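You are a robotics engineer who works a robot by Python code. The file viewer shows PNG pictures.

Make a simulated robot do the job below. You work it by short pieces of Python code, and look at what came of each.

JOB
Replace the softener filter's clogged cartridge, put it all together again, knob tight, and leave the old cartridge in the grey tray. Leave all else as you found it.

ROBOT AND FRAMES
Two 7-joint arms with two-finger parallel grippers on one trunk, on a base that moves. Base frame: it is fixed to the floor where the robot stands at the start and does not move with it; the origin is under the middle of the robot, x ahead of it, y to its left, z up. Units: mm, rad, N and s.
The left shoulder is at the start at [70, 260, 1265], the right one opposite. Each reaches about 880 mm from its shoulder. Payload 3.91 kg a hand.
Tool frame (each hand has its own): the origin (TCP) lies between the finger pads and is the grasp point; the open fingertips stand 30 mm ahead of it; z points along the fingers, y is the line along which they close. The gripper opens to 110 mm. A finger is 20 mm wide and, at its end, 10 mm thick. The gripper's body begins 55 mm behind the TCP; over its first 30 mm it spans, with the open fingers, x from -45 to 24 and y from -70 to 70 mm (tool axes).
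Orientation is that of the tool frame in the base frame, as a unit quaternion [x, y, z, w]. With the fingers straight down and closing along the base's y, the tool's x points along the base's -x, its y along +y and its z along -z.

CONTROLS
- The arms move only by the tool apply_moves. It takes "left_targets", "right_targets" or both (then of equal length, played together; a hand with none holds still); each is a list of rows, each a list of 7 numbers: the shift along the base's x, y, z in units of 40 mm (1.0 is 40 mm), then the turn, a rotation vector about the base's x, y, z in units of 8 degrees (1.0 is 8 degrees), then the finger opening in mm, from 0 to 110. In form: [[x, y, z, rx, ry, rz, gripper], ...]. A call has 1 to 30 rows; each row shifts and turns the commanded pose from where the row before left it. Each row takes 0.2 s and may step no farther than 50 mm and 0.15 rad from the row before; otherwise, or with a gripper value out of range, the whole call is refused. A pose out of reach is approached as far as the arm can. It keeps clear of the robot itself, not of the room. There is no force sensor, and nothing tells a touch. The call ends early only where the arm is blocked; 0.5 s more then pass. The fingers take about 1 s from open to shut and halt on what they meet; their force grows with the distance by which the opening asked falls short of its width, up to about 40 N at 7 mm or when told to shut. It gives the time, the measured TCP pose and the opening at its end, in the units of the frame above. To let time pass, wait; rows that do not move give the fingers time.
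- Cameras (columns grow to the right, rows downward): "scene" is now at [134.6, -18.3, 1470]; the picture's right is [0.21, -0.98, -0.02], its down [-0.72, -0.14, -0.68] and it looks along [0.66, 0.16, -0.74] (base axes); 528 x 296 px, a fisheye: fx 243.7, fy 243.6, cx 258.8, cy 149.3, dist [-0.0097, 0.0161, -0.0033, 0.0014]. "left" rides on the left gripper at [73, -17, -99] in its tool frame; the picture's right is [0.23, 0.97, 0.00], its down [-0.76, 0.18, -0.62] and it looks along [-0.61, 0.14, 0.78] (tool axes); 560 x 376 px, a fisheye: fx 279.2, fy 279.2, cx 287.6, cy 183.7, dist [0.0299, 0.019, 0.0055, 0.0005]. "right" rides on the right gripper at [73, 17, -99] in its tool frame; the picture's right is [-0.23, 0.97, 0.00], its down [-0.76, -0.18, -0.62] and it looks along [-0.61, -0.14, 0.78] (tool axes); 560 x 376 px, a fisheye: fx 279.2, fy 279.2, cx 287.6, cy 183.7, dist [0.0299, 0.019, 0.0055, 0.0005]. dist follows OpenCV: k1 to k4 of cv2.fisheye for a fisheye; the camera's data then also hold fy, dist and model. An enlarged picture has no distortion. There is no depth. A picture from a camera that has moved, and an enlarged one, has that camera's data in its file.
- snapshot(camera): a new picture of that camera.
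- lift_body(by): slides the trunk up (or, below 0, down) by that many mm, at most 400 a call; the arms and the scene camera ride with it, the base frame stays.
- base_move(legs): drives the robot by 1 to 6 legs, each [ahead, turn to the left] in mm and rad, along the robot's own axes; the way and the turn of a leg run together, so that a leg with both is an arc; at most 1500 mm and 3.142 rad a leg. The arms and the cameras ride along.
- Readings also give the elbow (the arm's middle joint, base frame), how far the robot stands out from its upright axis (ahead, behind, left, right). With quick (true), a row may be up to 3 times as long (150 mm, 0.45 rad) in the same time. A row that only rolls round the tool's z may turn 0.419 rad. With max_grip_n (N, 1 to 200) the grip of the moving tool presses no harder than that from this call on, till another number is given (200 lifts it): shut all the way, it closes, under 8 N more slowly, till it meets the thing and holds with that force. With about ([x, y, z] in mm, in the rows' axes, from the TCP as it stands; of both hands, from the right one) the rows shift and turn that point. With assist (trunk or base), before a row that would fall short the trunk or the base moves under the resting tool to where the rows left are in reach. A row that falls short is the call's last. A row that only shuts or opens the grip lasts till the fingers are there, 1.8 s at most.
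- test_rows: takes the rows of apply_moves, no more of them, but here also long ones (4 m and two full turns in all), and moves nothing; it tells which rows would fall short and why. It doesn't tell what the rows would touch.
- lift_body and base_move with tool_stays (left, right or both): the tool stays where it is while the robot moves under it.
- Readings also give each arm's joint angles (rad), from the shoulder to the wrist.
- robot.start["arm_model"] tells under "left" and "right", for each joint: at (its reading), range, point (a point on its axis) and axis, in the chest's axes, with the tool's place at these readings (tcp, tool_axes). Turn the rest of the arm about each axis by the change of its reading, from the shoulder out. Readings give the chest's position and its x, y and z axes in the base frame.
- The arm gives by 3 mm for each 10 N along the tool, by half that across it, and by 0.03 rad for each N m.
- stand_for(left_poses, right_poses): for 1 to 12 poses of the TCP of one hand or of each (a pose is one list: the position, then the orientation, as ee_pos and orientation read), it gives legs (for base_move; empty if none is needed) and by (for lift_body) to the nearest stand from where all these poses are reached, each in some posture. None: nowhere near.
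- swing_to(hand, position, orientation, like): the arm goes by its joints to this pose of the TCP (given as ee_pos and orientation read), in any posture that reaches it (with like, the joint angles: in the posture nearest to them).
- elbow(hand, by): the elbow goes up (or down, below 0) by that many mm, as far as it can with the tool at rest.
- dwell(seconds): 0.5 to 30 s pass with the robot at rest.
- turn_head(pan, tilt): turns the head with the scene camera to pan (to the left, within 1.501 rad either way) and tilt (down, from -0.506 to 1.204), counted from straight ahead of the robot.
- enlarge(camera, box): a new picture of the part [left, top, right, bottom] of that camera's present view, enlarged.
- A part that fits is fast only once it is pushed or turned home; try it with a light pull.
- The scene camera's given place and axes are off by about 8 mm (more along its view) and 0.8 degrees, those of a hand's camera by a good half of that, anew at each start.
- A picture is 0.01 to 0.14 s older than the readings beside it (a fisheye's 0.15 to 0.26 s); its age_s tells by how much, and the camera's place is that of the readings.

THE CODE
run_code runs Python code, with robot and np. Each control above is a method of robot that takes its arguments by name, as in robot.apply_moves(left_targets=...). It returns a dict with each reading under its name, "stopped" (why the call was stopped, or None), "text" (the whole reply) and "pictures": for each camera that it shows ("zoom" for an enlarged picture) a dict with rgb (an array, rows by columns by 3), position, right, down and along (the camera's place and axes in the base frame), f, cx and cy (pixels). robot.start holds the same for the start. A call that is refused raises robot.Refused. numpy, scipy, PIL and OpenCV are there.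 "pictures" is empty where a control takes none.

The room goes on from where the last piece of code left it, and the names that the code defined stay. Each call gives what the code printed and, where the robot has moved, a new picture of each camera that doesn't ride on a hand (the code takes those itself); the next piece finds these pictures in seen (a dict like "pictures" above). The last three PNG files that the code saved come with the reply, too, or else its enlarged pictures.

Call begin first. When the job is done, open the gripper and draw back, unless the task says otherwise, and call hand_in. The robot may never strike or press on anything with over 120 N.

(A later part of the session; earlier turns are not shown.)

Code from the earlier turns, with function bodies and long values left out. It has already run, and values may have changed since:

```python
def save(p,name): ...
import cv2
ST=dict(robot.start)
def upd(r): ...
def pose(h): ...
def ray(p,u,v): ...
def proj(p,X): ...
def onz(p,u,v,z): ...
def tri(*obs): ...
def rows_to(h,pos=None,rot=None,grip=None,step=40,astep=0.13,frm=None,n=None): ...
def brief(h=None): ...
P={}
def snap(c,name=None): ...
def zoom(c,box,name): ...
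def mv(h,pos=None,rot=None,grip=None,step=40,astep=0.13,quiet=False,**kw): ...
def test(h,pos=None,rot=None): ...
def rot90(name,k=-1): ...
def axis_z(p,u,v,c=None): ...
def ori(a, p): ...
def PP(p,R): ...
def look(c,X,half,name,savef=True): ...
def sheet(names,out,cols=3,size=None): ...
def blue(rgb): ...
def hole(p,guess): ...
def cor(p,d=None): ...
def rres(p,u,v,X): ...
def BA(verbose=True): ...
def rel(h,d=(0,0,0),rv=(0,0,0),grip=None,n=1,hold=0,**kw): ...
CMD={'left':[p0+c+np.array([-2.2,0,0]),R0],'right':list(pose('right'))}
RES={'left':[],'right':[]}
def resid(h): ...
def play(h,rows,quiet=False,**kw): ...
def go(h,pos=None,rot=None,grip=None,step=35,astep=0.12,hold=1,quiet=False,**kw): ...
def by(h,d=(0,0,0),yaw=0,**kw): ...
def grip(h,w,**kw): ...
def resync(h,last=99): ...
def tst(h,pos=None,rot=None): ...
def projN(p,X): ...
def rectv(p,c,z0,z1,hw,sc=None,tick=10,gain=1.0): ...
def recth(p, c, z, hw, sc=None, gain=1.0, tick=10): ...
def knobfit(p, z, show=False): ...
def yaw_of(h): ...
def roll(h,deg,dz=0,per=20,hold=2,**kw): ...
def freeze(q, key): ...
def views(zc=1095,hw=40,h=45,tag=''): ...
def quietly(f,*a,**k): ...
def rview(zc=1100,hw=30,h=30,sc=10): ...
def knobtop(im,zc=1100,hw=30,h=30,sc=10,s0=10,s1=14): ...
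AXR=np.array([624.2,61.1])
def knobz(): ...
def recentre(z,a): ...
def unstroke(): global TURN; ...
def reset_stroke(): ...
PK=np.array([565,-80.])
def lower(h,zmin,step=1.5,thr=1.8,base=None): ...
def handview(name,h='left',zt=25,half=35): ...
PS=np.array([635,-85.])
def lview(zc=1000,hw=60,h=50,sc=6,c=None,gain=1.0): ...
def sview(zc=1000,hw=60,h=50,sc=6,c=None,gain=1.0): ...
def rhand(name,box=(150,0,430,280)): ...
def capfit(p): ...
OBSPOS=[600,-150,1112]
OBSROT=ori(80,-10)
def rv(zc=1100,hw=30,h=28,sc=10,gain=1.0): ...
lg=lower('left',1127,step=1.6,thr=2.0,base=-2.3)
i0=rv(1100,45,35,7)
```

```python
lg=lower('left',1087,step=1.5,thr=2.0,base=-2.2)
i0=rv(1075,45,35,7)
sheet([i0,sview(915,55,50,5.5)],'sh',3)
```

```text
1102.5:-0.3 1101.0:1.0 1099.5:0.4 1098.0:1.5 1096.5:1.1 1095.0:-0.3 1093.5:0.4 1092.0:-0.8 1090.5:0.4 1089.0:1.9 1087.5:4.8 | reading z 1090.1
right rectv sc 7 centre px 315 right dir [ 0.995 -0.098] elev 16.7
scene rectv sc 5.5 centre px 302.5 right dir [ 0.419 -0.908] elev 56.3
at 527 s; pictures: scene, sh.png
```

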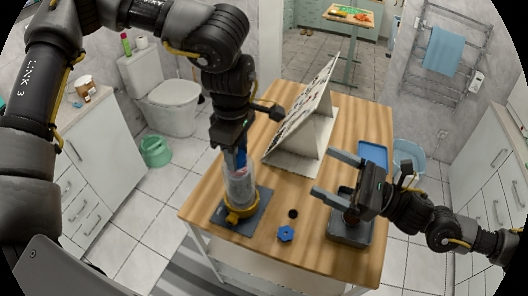

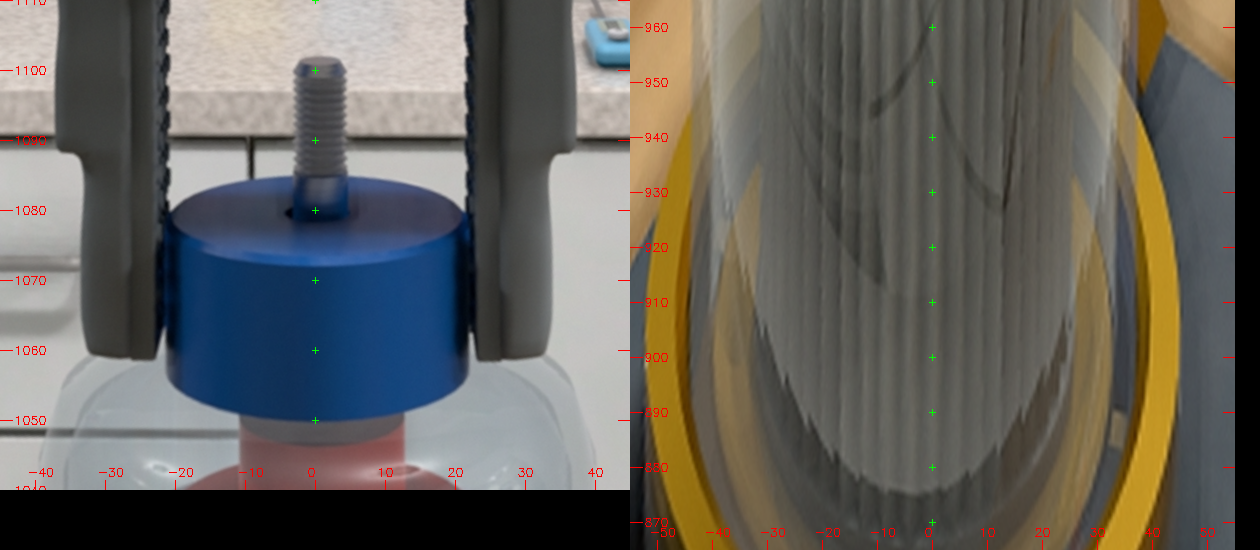

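```python
by('left',(0.3,0,2.5),hold=2,quiet=True)
grip('left',66)
by('left',(0,0,60),step=10,hold=3)
i0=rv(1075,45,35,7)
go('left',[*AXR,1190],ori(-45,90),quiet=True,grip=48)
RBACK=([570,-290,1145],ori(80,10))
go('right',*RBACK,quiet=True)
go('left',[*PS,1190],ori(0,90),quiet=True)
RES['left']=[]
go('left',[*PS,990],ori(0,90),hold=2)
for z in(965,945,930):go('left',[*PS,z],hold=3,step=12)
resync('left')
go('left',[PS[0]-0.3,PS[1]+0.5,905],hold=1,step=10)
go('left',[PS[0]-0.3,PS[1]+0.5,893],hold=4,step=5)
handview('t4')
sheet([i0,'sp_held2','t4'],'sh',3)
```

```text
left cmd [ 624.5   60.8 1090. ] res [-1.  -1.9 -1.7 -0.2 -0.2  0. ] g 66.5 q [ 2.14  0.38 -2.13  2.03 -1.02  0.33 -1.64] t 528.5
left cmd [ 624.5   60.8 1150. ] res [-0.3 -2.7 -0.2 -0.2 -0.2  0. ] g 66.5 q [ 2.26  0.39 -2.1   2.01 -1.06  0.48 -1.67] t 530.4
right rectv sc 7 centre px 315 right dir [ 0.995 -0.098] elev 16.7
left cmd [635. -85. 990.] res [ 3.6 -3.1 -2.1 -0.  -0.3 -0. ] g 48.5 q [ 1.87  0.   -2.07  1.7  -1.02  0.22  0.13] t 538.0
left cmd [635. -85. 965.] res [ 1.5 -0.9 -2.  -0.  -0.2 -0. ] g 48.5 q [ 1.82 -0.01 -2.09  1.69 -1.    0.18  0.13] t 539.2
left cmd [635. -85. 945.] res [ 1.8 -1.2  0.1 -0.  -0.2 -0. ] g 48.5 q [ 1.78 -0.02 -2.11  1.67 -0.99  0.15  0.12] t 540.3
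left cmd [635. -85. 930.] res [ 2.3 -2.  -0.4 -0.  -0.2 -0. ] g 48.5 q [ 1.75 -0.03 -2.12  1.65 -0.98  0.13  0.1 ] t 541.4
resync left [ 2.3  -1.8  -1.1  -0.   -0.26 -0.  ] [0.8  0.85 0.97 0.   0.05 0.  ] 4
left cmd [634.7 -84.5 905. ] res [-3.3  0.5 -1.6  0.   0.  -0.1] g 48.5 q [ 1.7  -0.03 -2.15  1.64 -0.96  0.09  0.1 ] t 542.5
left cmd [634.7 -84.5 893. ] res [-1.5  0.   1.4 -0.1  0.  -0. ] g 48.5 q [ 1.68 -0.04 -2.16  1.61 -0.95  0.08  0.08] t 544.0
at 544 s; pictures: scene, sh.png
```

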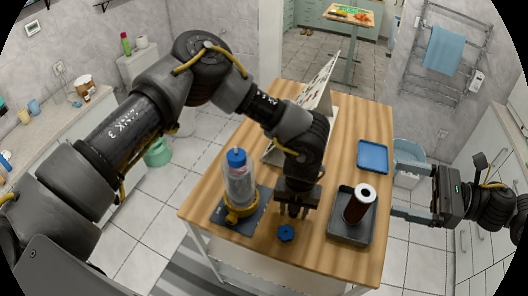

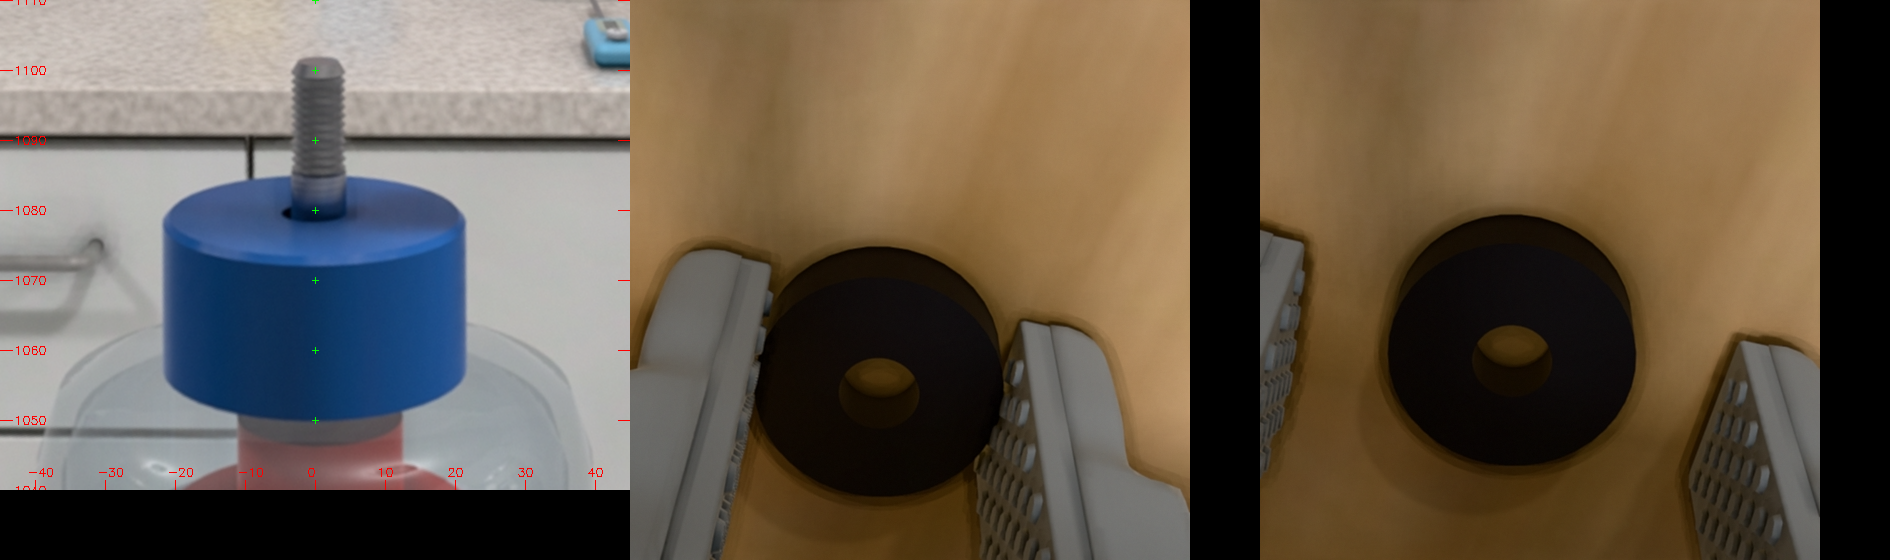

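```python
def intool(q,u,v,zt,h='left'):
    tp,R=q['poses'][h]; o,d=ray(cor(q),u,v); o=R.inv().apply(o-tp); d=R.inv().apply(d); return o+d*(zt-o[2])/d[2]
tgt=intool(P['sp_held2'],249,393,23); cur=intool(P['t4'],252,361,24.5); print(tgt,cur)
d=CMD['left'][1].apply(cur-tgt);print(d)
by('left',d,hold=4)
handview('t4')
sheet(['sp_held2','t4'],'sh',3)
```

```text
[ 1.348 -0.741 23.   ] [ 4.119  0.765 24.5  ]
[ 2.778 -1.506 -1.488]
left cmd [637.478 -86.006 891.512] res [-1.7  0.3  0.8 -0.1  0.  -0. ] g 48.5 q [ 1.67 -0.04 -2.16  1.6  -0.95  0.08  0.07] t 545.1
at 545 s; pictures: scene, sh.png
```

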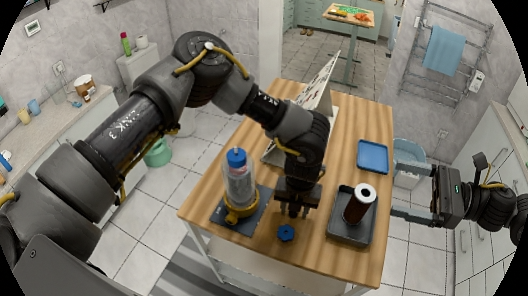

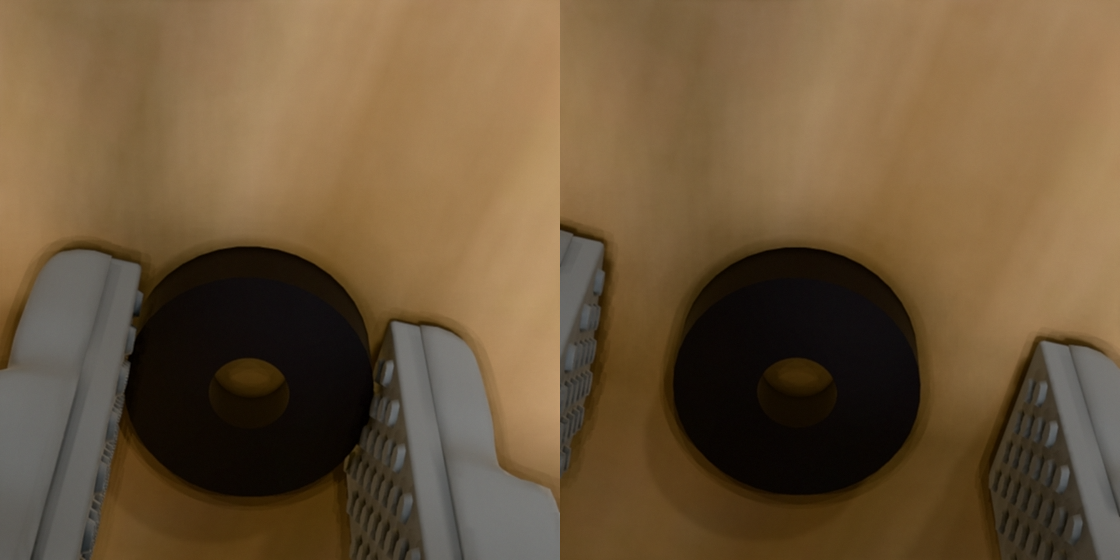

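```python
by('left',(0,0.9,0),hold=3,quiet=True)
grip('left',0,max_grip_n=25)
by('left',(0,0,25),step=8,hold=2,quiet=True)
handview('t4')
go('left',[*PS,1190],quiet=True)
RES['left']=[]
go('left',[*AXR,1190],ori(-45,90),hold=2)
go('right',OBSPOS,OBSROT,hold=4);OKEY='o5'
for z in(1170,1158,1150,1144): go('left',[*AXR,z],ori(-96,90),hold=2,step=8)
resync('left',4)
go('left',[*AXR,1137],hold=4,step=4)
handview('t3')
sheet([rv(1105,25,20,12),sview(1095,30,30,9),'t3'],'sh',3)
```

```text
left cmd [637.478 -85.106 891.512] res [-2.  -0.5  1.4  0.1  0.   0.2] g 27.1 q [ 1.68 -0.04 -2.16  1.6  -0.95  0.08  0.08] t 547.6
left cmd [ 624.2   61.1 1190. ] res [-2.1 -0.3  1.2 -0.1  0.1  0.2] g 27.1 q [ 2.34  0.4  -2.06  1.97 -1.12  0.59 -0.81] t 554.5
right cmd [ 600. -150. 1112.] res [-2.6  0.  -3.8 -0.5 -0.1 -0. ] g 99.6 q [ 1.1   0.82 -1.65  2.13  0.26  0.18 -2.06] t 556.6
left cmd [ 624.2   61.1 1170. ] res [-2.9  1.4 -0.4  0.   0.3 -0.2] g 27.1 q [ 2.35  0.38 -2.15  2.   -1.02  0.55 -1.67] t 558.8
left cmd [ 624.2   61.1 1158. ] res [-2.5 -0.8 -1.1 -0.1  0.2 -0. ] g 27.1 q [ 2.32  0.38 -2.15  2.01 -1.01  0.52 -1.66] t 559.8
left cmd [ 624.2   61.1 1150. ] res [-2.3  0.3 -1.6 -0.1  0.2 -0. ] g 27.1 q [ 2.31  0.38 -2.16  2.01 -1.    0.5  -1.66] t 560.4
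left cmd [ 624.2   61.1 1144. ] res [-1.  -1.1 -0.8 -0.1  0.2 -0. ] g 27.1 q [ 2.3   0.38 -2.16  2.01 -1.    0.49 -1.66] t 561.1
resync left [-2.18 -0.05 -0.97 -0.05  0.27 -0.04] [0.71 0.99 0.44 0.04 0.03 0.07] 4
left cmd [ 624.2   61.1 1137. ] res [ 0.6 -0.1  1.1 -0.  -0.  -0.1] g 27.1 q [ 2.28  0.38 -2.16  2.01 -1.    0.48 -1.66] t 562.4
right rectv sc 12 centre px 300 right dir [ 0.995 -0.104] elev 11.0
scene rectv sc 9 centre px 270 right dir [ 0.419 -0.908] elev 45.4
at 562 s; pictures: scene, sh.png
```

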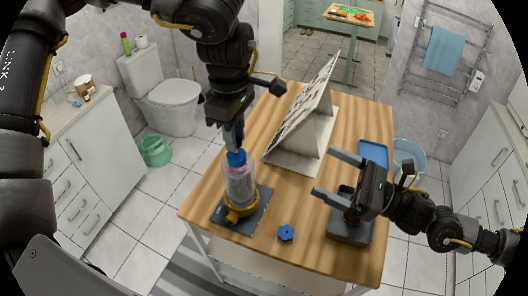

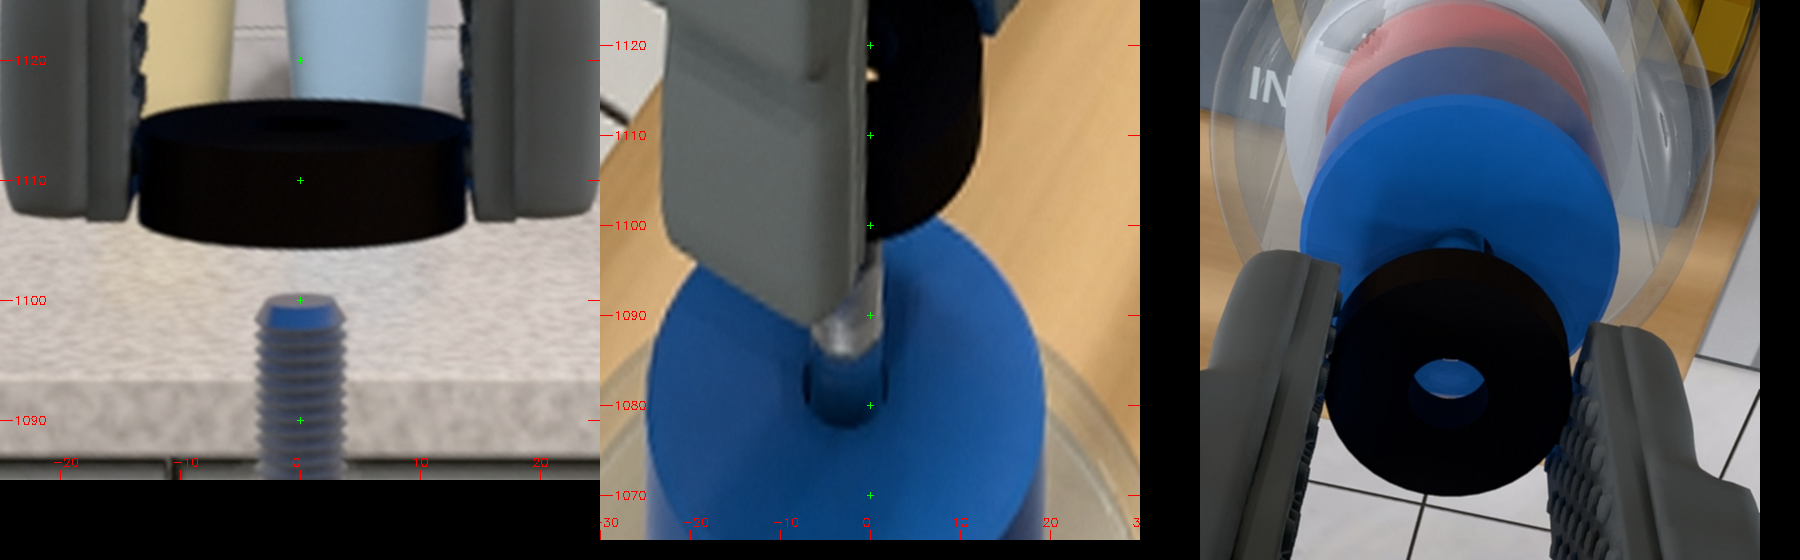

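```python
by('left',(0,1.2,-3.5),hold=4,step=3)
sheet([rv(1105,25,20,12),sview(1095,30,30,9)],'sh',3)
```

```text
left cmd [ 624.2   62.3 1133.5] res [-0.4  0.1  2.3 -0.  -0.   0. ] g 27.1 q [ 2.28  0.38 -2.17  2.02 -1.    0.47 -1.66] t 563.7
right rectv sc 12 centre px 300 right dir [ 0.995 -0.104] elev 11.0
scene rectv sc 9 centre px 270 right dir [ 0.419 -0.908] elev 45.4
at 564 s; pictures: scene, sh.png
```

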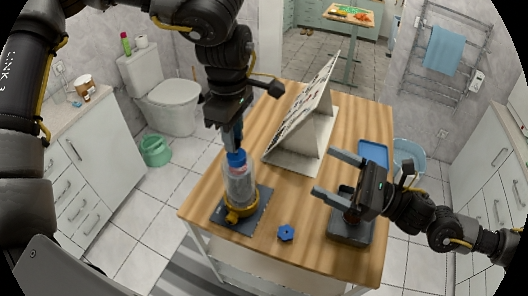

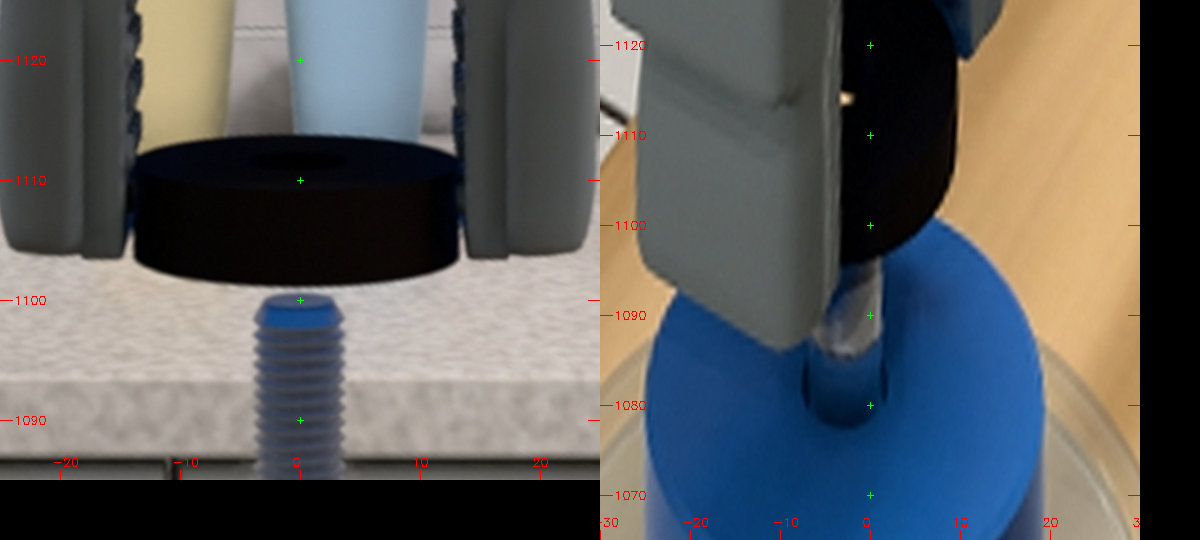

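```python
by('left',(0.2,-0.8,-1),hold=4,step=3)
sheet([rv(1105,25,20,12),sview(1095,30,30,9)],'sh',3)
```

```text
left cmd [ 624.4   61.5 1132.5] res [ 1.3  1.6  0.2 -0.  -0.   0. ] g 27.1 q [ 2.27  0.38 -2.17  2.01 -1.    0.46 -1.66] t 564.8
right rectv sc 12 centre px 300 right dir [ 0.995 -0.104] elev 11.0
scene rectv sc 9 centre px 270 right dir [ 0.419 -0.908] elev 45.4
at 565 s; pictures: scene, sh.png
```

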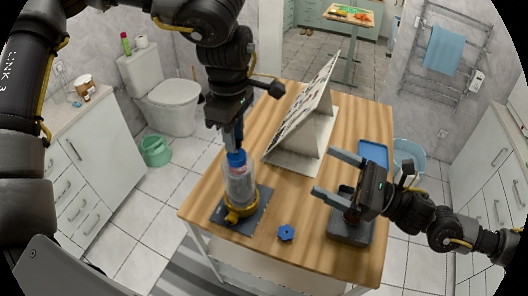

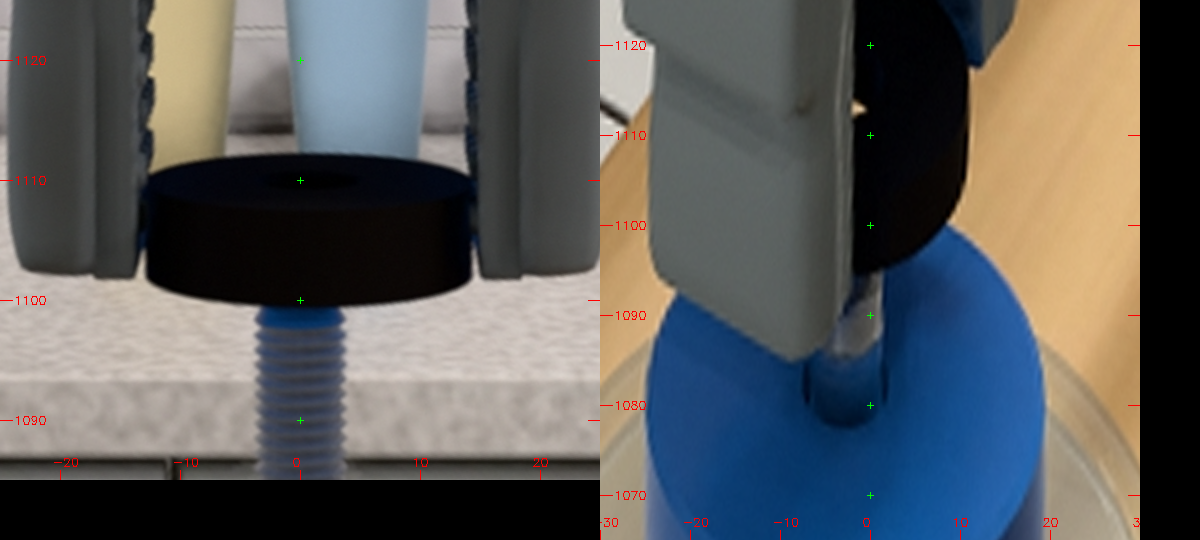

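```python
by('left',(-0.3,0,-1.5),hold=2,quiet=True)
lg=lower('left',1122,step=1.5,thr=1.8,base=1.0)
i0=rv(1095,25,20,12)
if lg[-1][1]<1.8: lg=lower('left',1103,step=1.5,thr=1.6,base=1.0)
handview('t3')
sheet([i0,rv(1090,25,20,12),'t3'],'sh',3)
```

```text
1129.5:-0.6 1128.0:-0.3 1126.5:-0.9 1125.0:0.6 1123.5:-0.9 1122.0:-0.4 | reading z 1122.6
right rectv sc 12 centre px 300 right dir [ 0.995 -0.104] elev 12.7
1120.5:-0.3 1119.0:0.9 1117.5:0.0 1116.0:1.4 1114.5:0.9 1113.0:-1.2 1111.5:0.4 1110.0:-0.2 1108.5:0.8 1107.0:2.1 1105.5:3.6 | reading z 1110.1
right rectv sc 12 centre px 300 right dir [ 0.995 -0.104] elev 13.5
at 577 s; pictures: scene, sh.png
```

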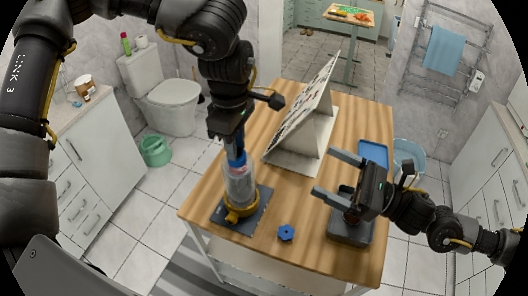

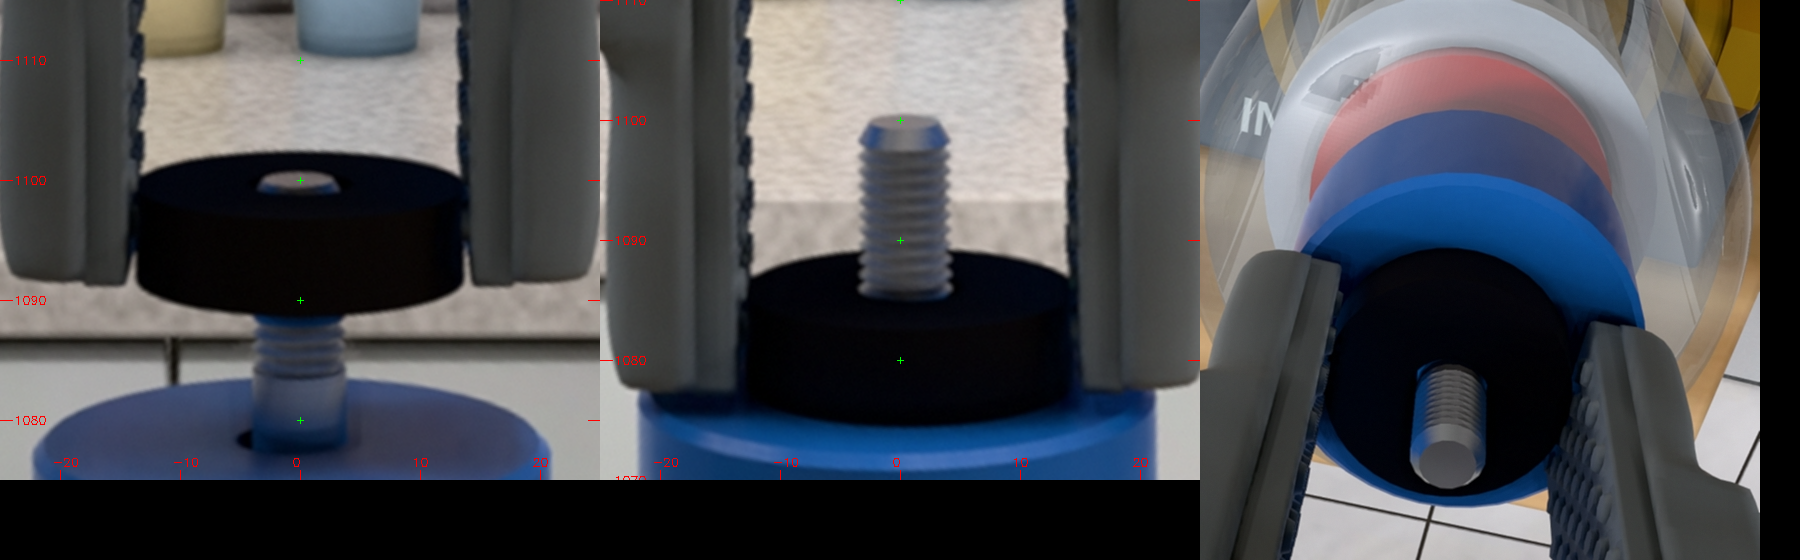

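```python
by('left',(0,0,2.5),hold=2,quiet=True)
grip('left',48)
by('left',(0,0,50),step=10,hold=3)
i0=rv(1088,28,23,10)
go('left',[*AXR,1190],ori(-45,90),quiet=True,grip=70)
go('right',*RBACK,quiet=True)
go('left',[*PK,1190],ori(0,90),quiet=True)
RES['left']=[]
go('left',[*PK,1000],ori(0,90),hold=2)
for z in(975,955,940):go('left',[*PK,z],hold=3,step=12)
resync('left')
go('left',[PK[0]-0.5,PK[1]+1.8,912],hold=1,step=10)
go('left',[PK[0]-0.5,PK[1]+1.8,898],hold=4,step=5)
handview('t4')
sheet([i0,'knob_held','t4'],'sh',3)
```

```text
left cmd [ 624.1   61.5 1108. ] res [-0.1 -0.2  0.1  0.  -0.3  0. ] g 47.8 q [ 2.22  0.37 -2.17  2.03 -0.98  0.39 -1.64] t 579.1
left cmd [ 624.1   61.5 1158. ] res [ 0.3  1.3 -0.4  0.  -0.3  0. ] g 47.8 q [ 2.33  0.38 -2.16  2.   -1.01  0.52 -1.67] t 580.8
right rectv sc 10 centre px 280 right dir [ 0.995 -0.104] elev 13.9
left cmd [ 565.  -80. 1000.] res [-2.5 -0.  -2.1  0.2 -0.1  0. ] g 69.7 q [ 1.9   0.02 -2.    2.   -1.03  0.12  0.38] t 588.6
left cmd [565. -80. 975.] res [0.1 0.3 0.7 0.2 0.  0.1] g 69.7 q [ 1.86  0.01 -2.03  1.98 -1.02  0.08  0.36] t 589.8
left cmd [565. -80. 955.] res [ 0.  -0.4  1.6  0.2 -0.1  0.1] g 69.7 q [ 1.83 -0.01 -2.08  1.95 -0.99  0.05  0.35] t 591.2
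left cmd [565. -80. 940.] res [ 0.6  0.5  1.5  0.2 -0.1  0.1] g 69.7 q [ 1.79 -0.02 -2.09  1.93 -0.98  0.03  0.34] t 592.2
resync left [-0.45  0.1   0.43  0.23 -0.09  0.09] [1.21 0.34 1.5  0.   0.05 0.05] 4
left cmd [564.5 -78.2 912. ] res [-0.4  1.  -1.2  0.  -0.   0. ] g 69.7 q [ 1.73 -0.03 -2.13  1.9  -0.96 -0.03  0.31] t 593.5
left cmd [564.5 -78.2 898. ] res [ 1.2 -0.6 -0.9  0.  -0.   0. ] g 69.7 q [ 1.7  -0.04 -2.15  1.87 -0.96 -0.04  0.3 ] t 594.9
at 595 s; pictures: scene, sh.png
```

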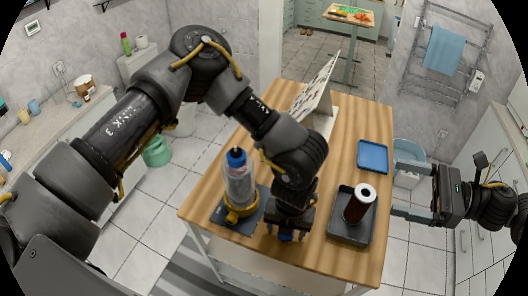

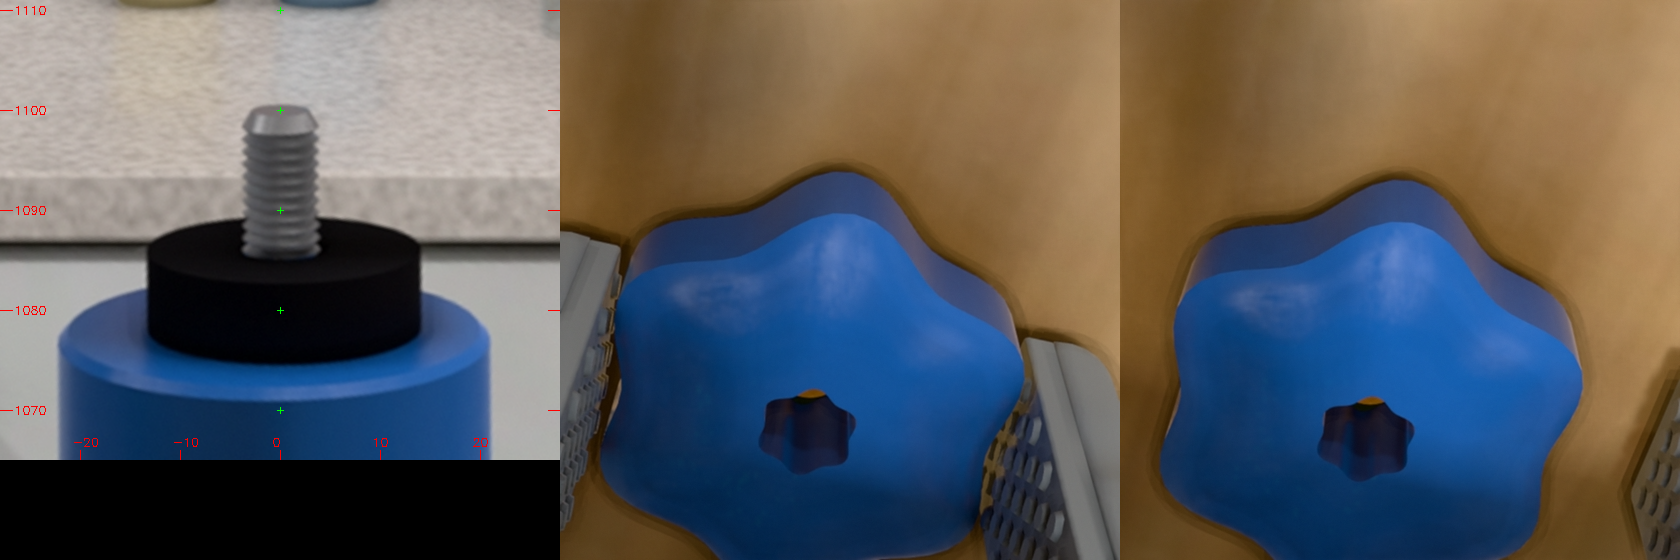

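```python
by('left',(-0.7,0,0),hold=3,quiet=True)
grip('left',0,max_grip_n=200)
by('left',(0,0,25),step=8,hold=2,quiet=True)
handview('t4')
go('left',[*PK,1195],quiet=True)
RES['left']=[]
go('left',[*AXR,1195],ori(0,90),hold=2)
go('right',OBSPOS,OBSROT,hold=4);OKEY='o6'
roll('left',74,dz=-15);roll('left',74,dz=-15)
for z in(1158,1152): go('left',[*AXR,z],ori(148,90),hold=2,step=8)
resync('left',4)
go('left',[*AXR,1145],hold=4,step=4)
sheet([rv(1108,28,22,10),sview(1100,32,32,8.5),'t4'],'sh',3)
```

```text
left cmd [563.8 -78.2 898. ] res [ 0.3 -2.4 -1.   0.1  0.1  0.1] g 44.8 q [ 1.7  -0.04 -2.15  1.87 -0.96 -0.05  0.3 ] t 597.6
left cmd [ 624.2   61.1 1195. ] res [-0.2  0.  -3.3  0.   0.2  0.1] g 44.8 q [ 2.29  0.42 -1.98  1.95 -1.21  0.58 -0.06] t 603.4
right cmd [ 600. -150. 1112.] res [-1.7  1.3 -0.9 -0.3  0.1  0.1] g 99.6 q [ 1.11  0.82 -1.66  2.13  0.27  0.19 -2.05] t 605.4
Traceback (most recent call last):
  File "code83", line 10, in <module>
    roll('left',74,dz=-15);roll('left',74,dz=-15)
    ~~~~^^^^^^^^^^^^^^^^^^
  File "code29", line 6, in roll
    return play(h,[[0,0,dz/n/40,0,0,deg/n/8,G[h]]]*n+[[0,0,0,0,0,0,G[h]]]*hold,**kw)
  File "code20", line 9, in play
    r=upd(robot.apply_moves(**{h+'_targets':[list(map(float,x)) for x in rr]},**kw))
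          ~~~~~~~~~~~~~~~~~^^^^^^^^^^^^^^^^^^^^^^^^^^^^^^^^^^^^^^^^^^^^^^^^^^^^^^^^
Refused: row 1 steps farther than a row can; nothing moved
at 605 s; pictures: scene, 972_zoom.png
```

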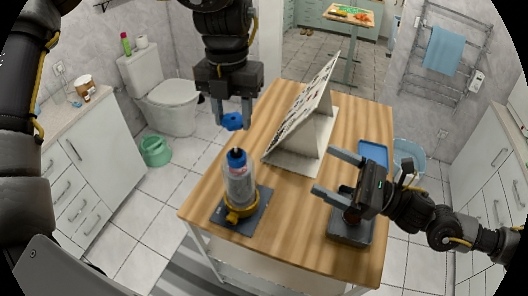

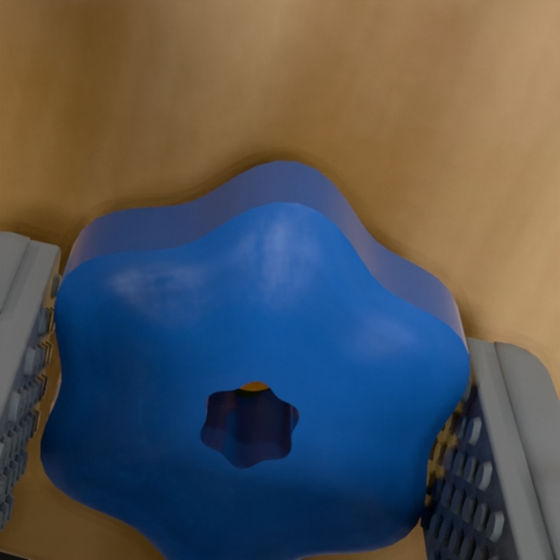

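```python
roll('left',74);roll('left',74)
RES['left']=[]
for z in(1175,1165,1158,1152): go('left',[*AXR,z],ori(148,90),hold=2,step=8)
resync('left',4)
go('left',[*AXR,1146],hold=4,step=4)
sheet([rv(1108,28,22,10),sview(1100,32,32,8.5)],'sh',3)
```

```text
left cmd [ 624.2   61.1 1195. ] res [ 0.5 -1.6 -3.3 -0.   0.3 -0.4] g 44.8 q [ 2.31  0.41 -2.    1.95 -1.19  0.58  1.23] t 607.0
left cmd [ 624.2   61.1 1195. ] res [-0.8 -1.5 -0.7 -0.  -0.  -0.3] g 44.8 q [ 2.27  0.43 -1.94  1.95 -1.25  0.56  2.52] t 608.5
left cmd [ 624.2   61.1 1175. ] res [ 1.  -1.4 -1.2 -0.  -0.  -0.4] g 44.8 q [ 2.24  0.42 -1.96  1.97 -1.22  0.52  2.54] t 609.8
left cmd [ 624.2   61.1 1165. ] res [-0.3 -0.6 -2.9 -0.  -0.  -0.4] g 44.8 q [ 2.22  0.43 -1.97  1.98 -1.2   0.49  2.55] t 610.7
left cmd [ 624.2   61.1 1158. ] res [ 0.9  0.5 -2.9 -0.  -0.  -0.4] g 44.8 q [ 2.21  0.43 -1.97  1.99 -1.2   0.48  2.55] t 611.4
left cmd [ 624.2   61.1 1152. ] res [ 1.3 -0.1 -1.3 -0.  -0.  -0.4] g 44.8 q [ 2.2   0.43 -1.97  1.99 -1.2   0.47  2.56] t 612.1
resync left [ 0.72 -0.4  -2.07 -0.   -0.   -0.41] [0.61 0.7  0.83 0.   0.   0.  ] 4
left cmd [ 624.2   61.1 1146. ] res [ 0.3  0.4  0.5  0.   0.  -0. ] g 44.8 q [ 2.19  0.43 -1.97  2.   -1.2   0.46  2.56] t 613.4
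right rectv sc 10 centre px 280 right dir [ 0.995 -0.095] elev 10.9
scene rectv sc 8.5 centre px 272.0 right dir [ 0.419 -0.908] elev 45.0
at 613 s; pictures: scene, sh.png
```

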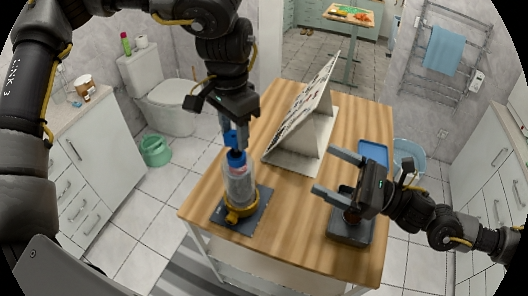

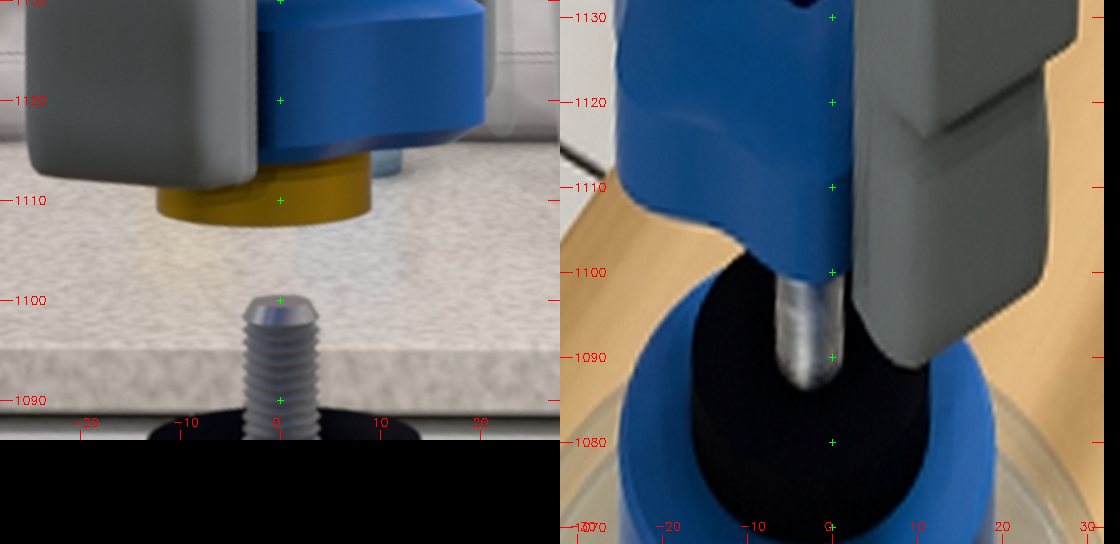

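```python
by('left',(1.5,-0.4,-6),hold=4,step=3)
sheet([rv(1108,28,22,10),sview(1112,32,32,8.5)],'sh',3)
```

```text
left cmd [ 625.7   60.7 1140. ] res [-0.3 -0.1  0.8  0.   0.  -0. ] g 44.8 q [ 2.17  0.43 -1.98  2.   -1.19  0.44  2.56] t 614.9
right rectv sc 10 centre px 280 right dir [ 0.995 -0.095] elev 10.9
scene rectv sc 8.5 centre px 272.0 right dir [ 0.419 -0.908] elev 44.0
at 615 s; pictures: scene, sh.png
```

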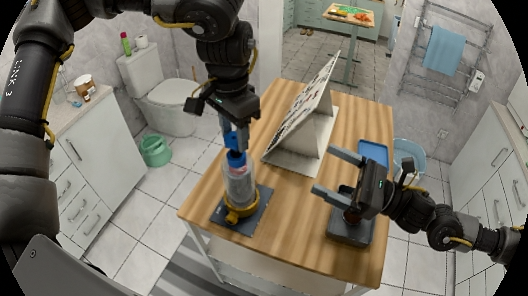

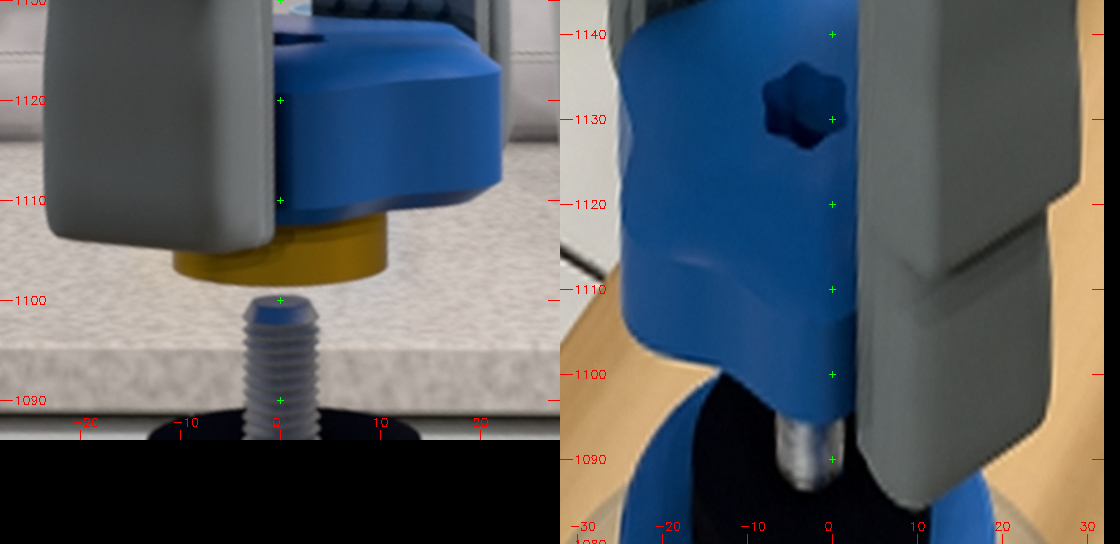

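```python
by('left',(0,-0.4,-1.5),hold=2,quiet=True)
lg=lower('left',1122,step=1.2,thr=1.6,base=0.4)
sheet([rv(1100,28,22,10),sview(1100,32,32,8.5)],'sh',3)
```

```text
1137.3:0.1 1136.1:-0.4 1134.9:-0.5 1133.7:0.2 1132.5:1.9 1131.3:0.9 1130.1:0.0 1128.9:0.4 1127.7:1.4 1126.5:1.3 1125.3:2.5 1124.1:3.7 | reading z 1128.2
right rectv sc 10 centre px 280 right dir [ 0.995 -0.095] elev 12.3
scene rectv sc 8.5 centre px 272.0 right dir [ 0.419 -0.908] elev 45.0
at 624 s; pictures: scene, sh.png
```

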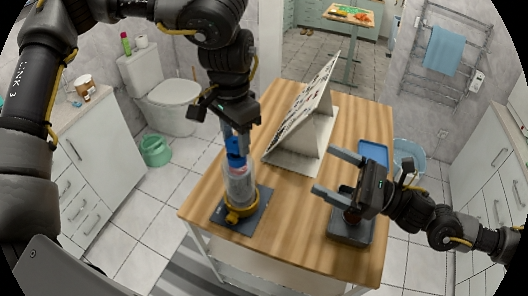

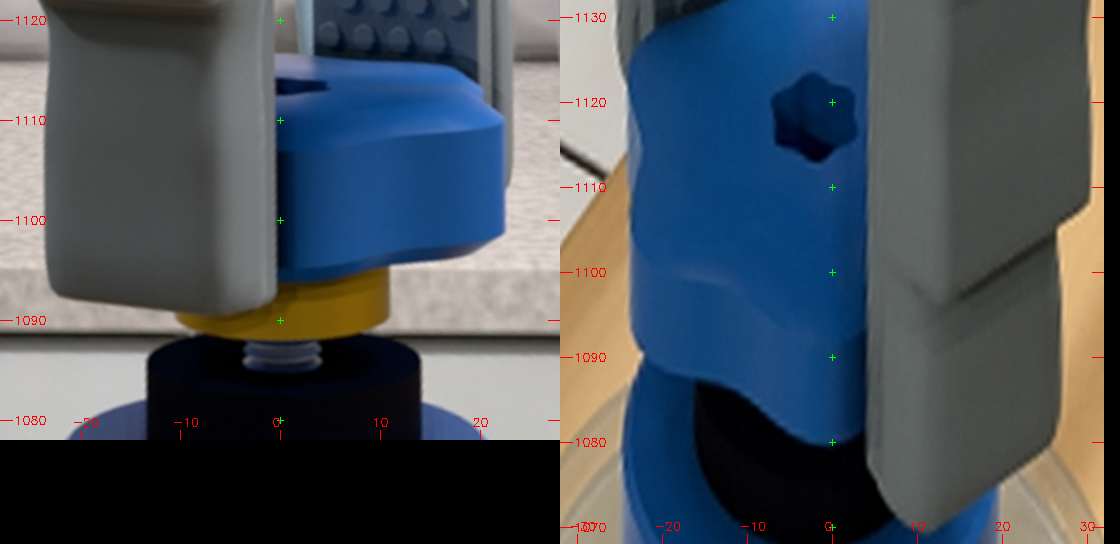

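```python
def kz(im,zc,h,sc,hw):  # blue segments near the knob's right edge
    return knobtop(im,zc,hw,h,sc)
SCREW=0
by('left',(0,0,0.8),hold=1,quiet=True)
for i in range(5):
    r=roll('left',-60,dz=-0.2,per=10,hold=1); SCREW+=60
    if r['bad']:break
i0=rv(1100,28,22,10)
by('left',(0,0,4.5),hold=4,step=2)
i1=rv(1100,28,22,10)
sheet([i0,i1],'sh',3)
```

```text
left cmd [ 625.7   60.3 1124.7] res [-1.9 -1.4  3.2 -0.2  0.   0.6] g 44.8 q [ 2.2   0.4  -2.06  2.01 -1.1   0.43  1.55] t 626.3
left cmd [ 625.7   60.3 1124.5] res [-2.8  0.2  2.1  0.1  0.1  0.4] g 44.8 q [ 2.25  0.38 -2.14  2.02 -1.01  0.44  0.51] t 628.1
left cmd [ 625.7   60.3 1124.3] res [-2.7  2.5  4.1  0.1  0.2  0.7] g 44.8 q [ 2.3   0.35 -2.23  2.03 -0.92  0.45 -0.52] t 629.7
left cmd [ 625.7   60.3 1124.1] res [-2.   2.   2.5  0.3 -0.   0.8] g 44.8 q [ 2.31  0.34 -2.26  2.03 -0.9   0.45 -1.56] t 631.2
left cmd [ 625.7   60.3 1123.9] res [ 0.9  1.3  3.   0.2 -0.2  0.5] g 44.8 q [ 2.3   0.34 -2.24  2.02 -0.91  0.45 -2.61] t 632.8
right rectv sc 10 centre px 280 right dir [ 0.995 -0.095] elev 12.3
left cmd [ 625.7   60.3 1128.4] res [ 0.9  1.3 -1.5  0.2 -0.2  0.4] g 44.8 q [ 2.31  0.35 -2.24  2.03 -0.91  0.45 -2.61] t 634.3
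right rectv sc 10 centre px 280 right dir [ 0.995 -0.095] elev 12.3
at 634 s; pictures: scene, sh.png
```

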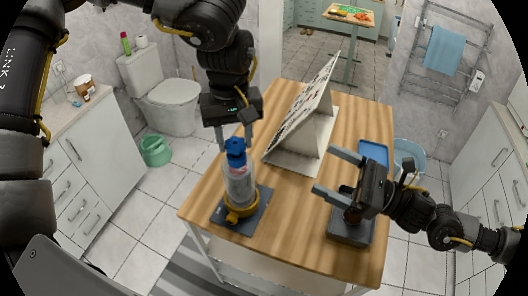

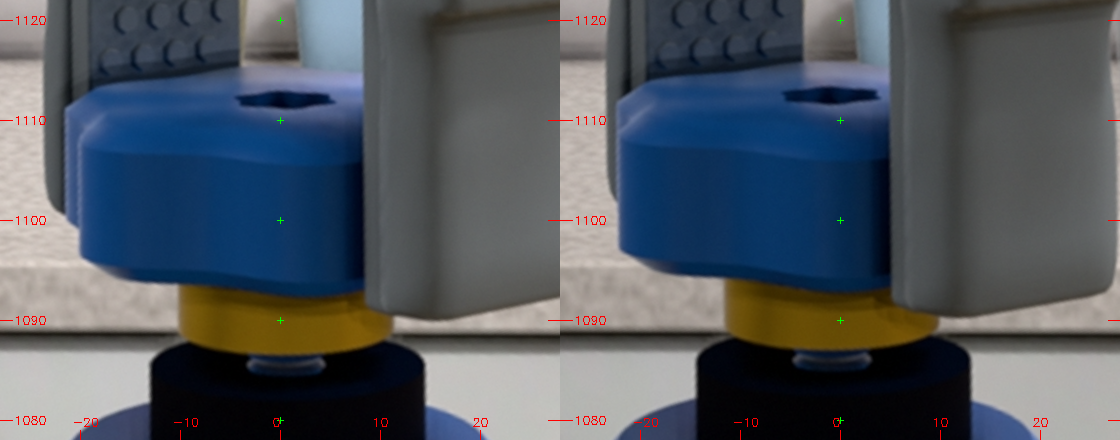

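```python
def rewind(deg=300,z=None):
    grip('left',70,quiet=True);RES['left']=[]
    n=int(round(deg/60))
    for i in range(n): r=roll('left',deg/n,per=22,hold=2,quiet=True)
    quietly(resync,'left'); go('left',[*AXR,z],ori(yaw_of('left'),90),hold=3,quiet=True)
def kzr(): return 1120.7+max(0,(1440-SCREW))/360*1.25
ims=[]
for k in range(3):
    rewind(300,kzr()+0.5); go('left',None,ori(148,90),quiet=True)
    grip('left',0,quiet=True);bad=False
    for i in range(5):
        r=roll('left',-60,dz=-0.25,per=12,hold=1,quiet=True); SCREW+=60; e=resid('left')
        if r['bad'] or e[5]>2.5: bad=True;break
    print(SCREW,e.round(1),ST['left_grip_width'])
    ims.append(rv(1096,28,22,10))
    if bad:break
handview('t3')
sheet(ims+['t3'],'sh',2)
```

```text
600 [-0.5  0.8  1.4 -0.  -0.4 -0.5] 44.5
right rectv sc 10 centre px 280 right dir [ 0.995 -0.095] elev 13.0
900 [-0.6  0.2 -0.6  0.4 -0.1 -0.2] 44.6
right rectv sc 10 centre px 280 right dir [ 0.995 -0.095] elev 13.0
1200 [ 0.6  0.3  0.4  0.2 -0.7 -0.2] 44.8
right rectv sc 10 centre px 280 right dir [ 0.995 -0.095] elev 13.0
at 686 s; pictures: scene, sh.png
```

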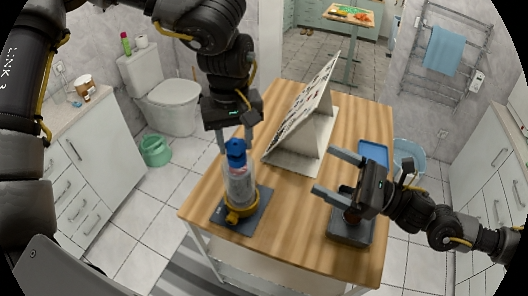

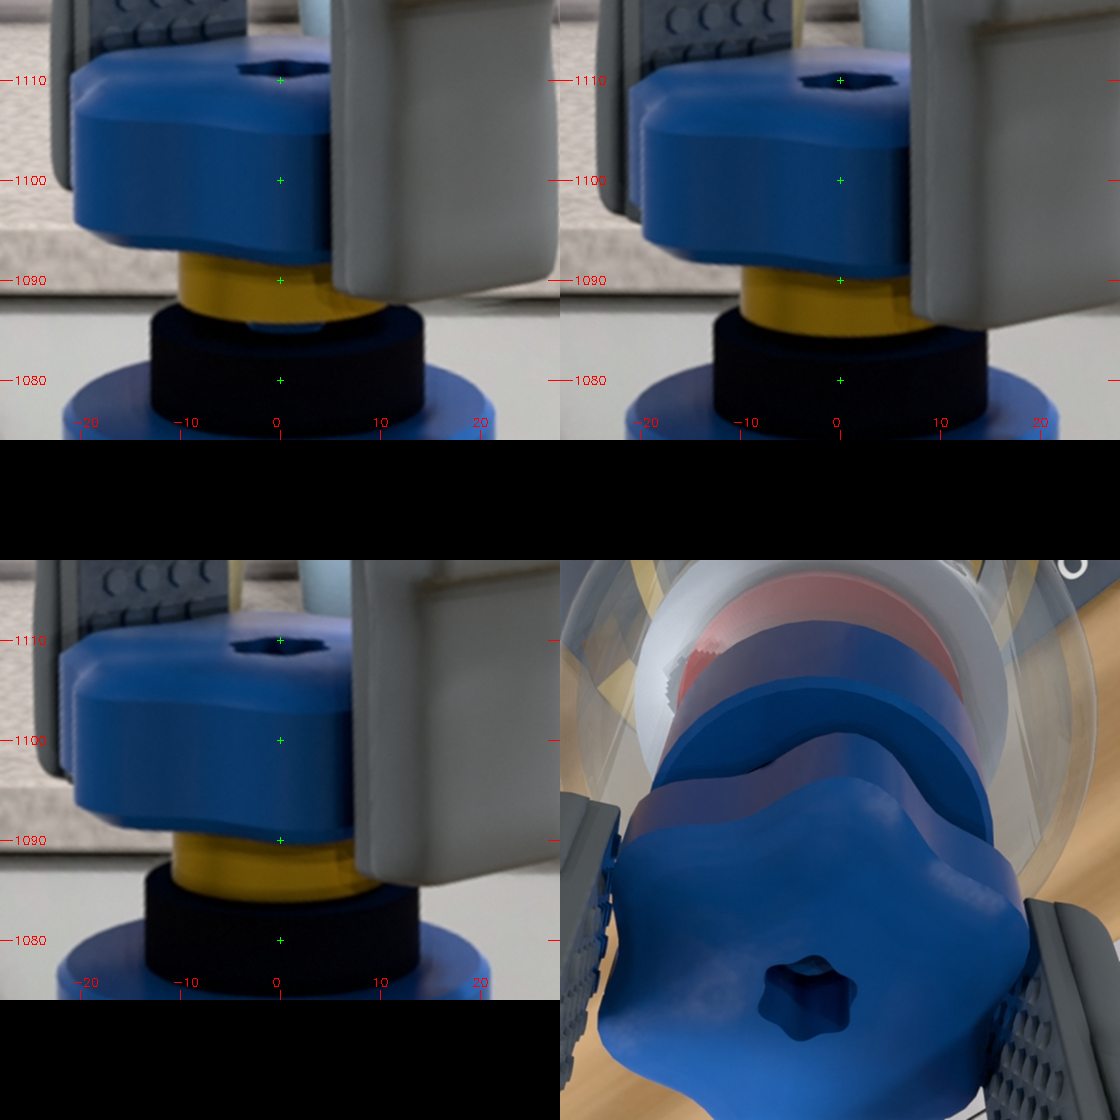

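```python
def gray(p): return cv2.cvtColor(p['rgb'],cv2.COLOR_RGB2GRAY).astype('f')
def tm(ref,cur,cx,cy,r,s=45):
    T=gray(ref)[cy-r:cy+r,cx-r:cx+r]; x0,y0=max(cx-r-s,0),max(cy-r-s,0); S=gray(cur)[y0:cy+r+s,x0:cx+r+s]
    m=cv2.matchTemplate(S,T,cv2.TM_CCOEFF_NORMED); _,mx,_,l=cv2.minMaxLoc(m); return np.array([x0+l[0]+r-cx,y0+l[1]+r-cy]),round(mx,2)
def kangle(q):
    # six-fold phase of the knob's hole in the tool frame
    tp,R=q['poses']['left'];qq=cor(q);g=cv2.GaussianBlur(q['rgb'][...,2].astype('f'),(0,0),1.5)
    th=np.radians(np.arange(0,360,3));rr=np.arange(2.5,7.5,0.1);c=intool(q,247,435,12)[:2]
    for it in range(4):
        X=np.stack([c[0]+rr[None]*np.cos(th)[:,None],c[1]+rr[None]*np.sin(th)[:,None],np.full((len(th),len(rr)),12.)],-1)
        u,v=projN(qq,tp+X@R.as_matrix().T); I=cv2.remap(g,u.astype('f'),v.astype('f'),cv2.INTER_LINEAR)
        e=rr[np.argmax(np.gradient(I,axis=1),1)]; c=c+2*np.array([(e*np.cos(th)).mean(),(e*np.sin(th)).mean()])
    z=(e*np.exp(6j*th)).mean(); return round(np.degrees(np.angle(z))/6,1),round(abs(z),2)
def plate(name):
    q=robot.enlarge(camera='scene',box=[200,175,285,260])['pictures']['zoom'];P[name]=q;return q
rewind(300,1121.5); go('left',None,ori(148,90),quiet=True)
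pl0=plate('pl0')
grip('left',0,quiet=True)
k0=kangle(handview('t3'))[0];print(k0)
def tstep(d=15):
    global SCREW
    r=roll('left',-d,dz=-d/360*1.25,per=5,hold=3,quiet=True);SCREW+=d;e=resid('left')
    ka=kangle(handview('t4'));pl=plate('pl1')
    j=ST['left_joint angles']
    a1=tm(pl0,pl,450,105,25,25);a2=tm(pl0,pl,330,385,25,25)
    print(SCREW,'res',e.round(1),'knob in hand',ka,'plate',a1,a2,'g',ST['left_grip_width'])
    return r['bad'] or e[5]>1.5 or abs(ka[0]-k0)>4
for i in range(16):
    if tstep():break
sheet([rv(1096,28,22,10),'t4','pl0','pl1'],'sh',2)
```

```text
1.4
1215 res [-0.2 -1.2 -1.5 -0.3 -0.5  0.1] knob in hand (np.float64(-0.7), np.float64(0.2)) plate (array([-1,  1]), 1.0) (array([-1,  1]), 1.0) g 44.9
1230 res [-0.4 -1.3 -1.5 -0.5 -0.4 -0.1] knob in hand (np.float64(-0.6), np.float64(0.2)) plate (array([-1,  1]), 1.0) (array([-1,  1]), 1.0) g 44.9
1245 res [-0.6 -1.4 -1.5 -0.6 -0.2 -0.1] knob in hand (np.float64(-2.3), np.float64(0.17)) plate (array([-1,  1]), 1.0) (array([-1,  0]), 1.0) g 44.9
1260 res [-0.2 -0.2 -1.  -0.6 -0.1 -0.1] knob in hand (np.float64(3.5), np.float64(0.06)) plate (array([-1,  1]), 1.0) (array([-1,  1]), 1.0) g 44.9
1275 res [-0.4 -0.2 -1.  -0.5  0.1 -0.2] knob in hand (np.float64(6.5), np.float64(0.06)) plate (array([-1,  1]), 1.0) (array([-1,  1]), 1.0) g 44.9
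right rectv sc 10 centre px 280 right dir [ 0.995 -0.095] elev 13.0
at 703 s; pictures: scene, sh.png
```

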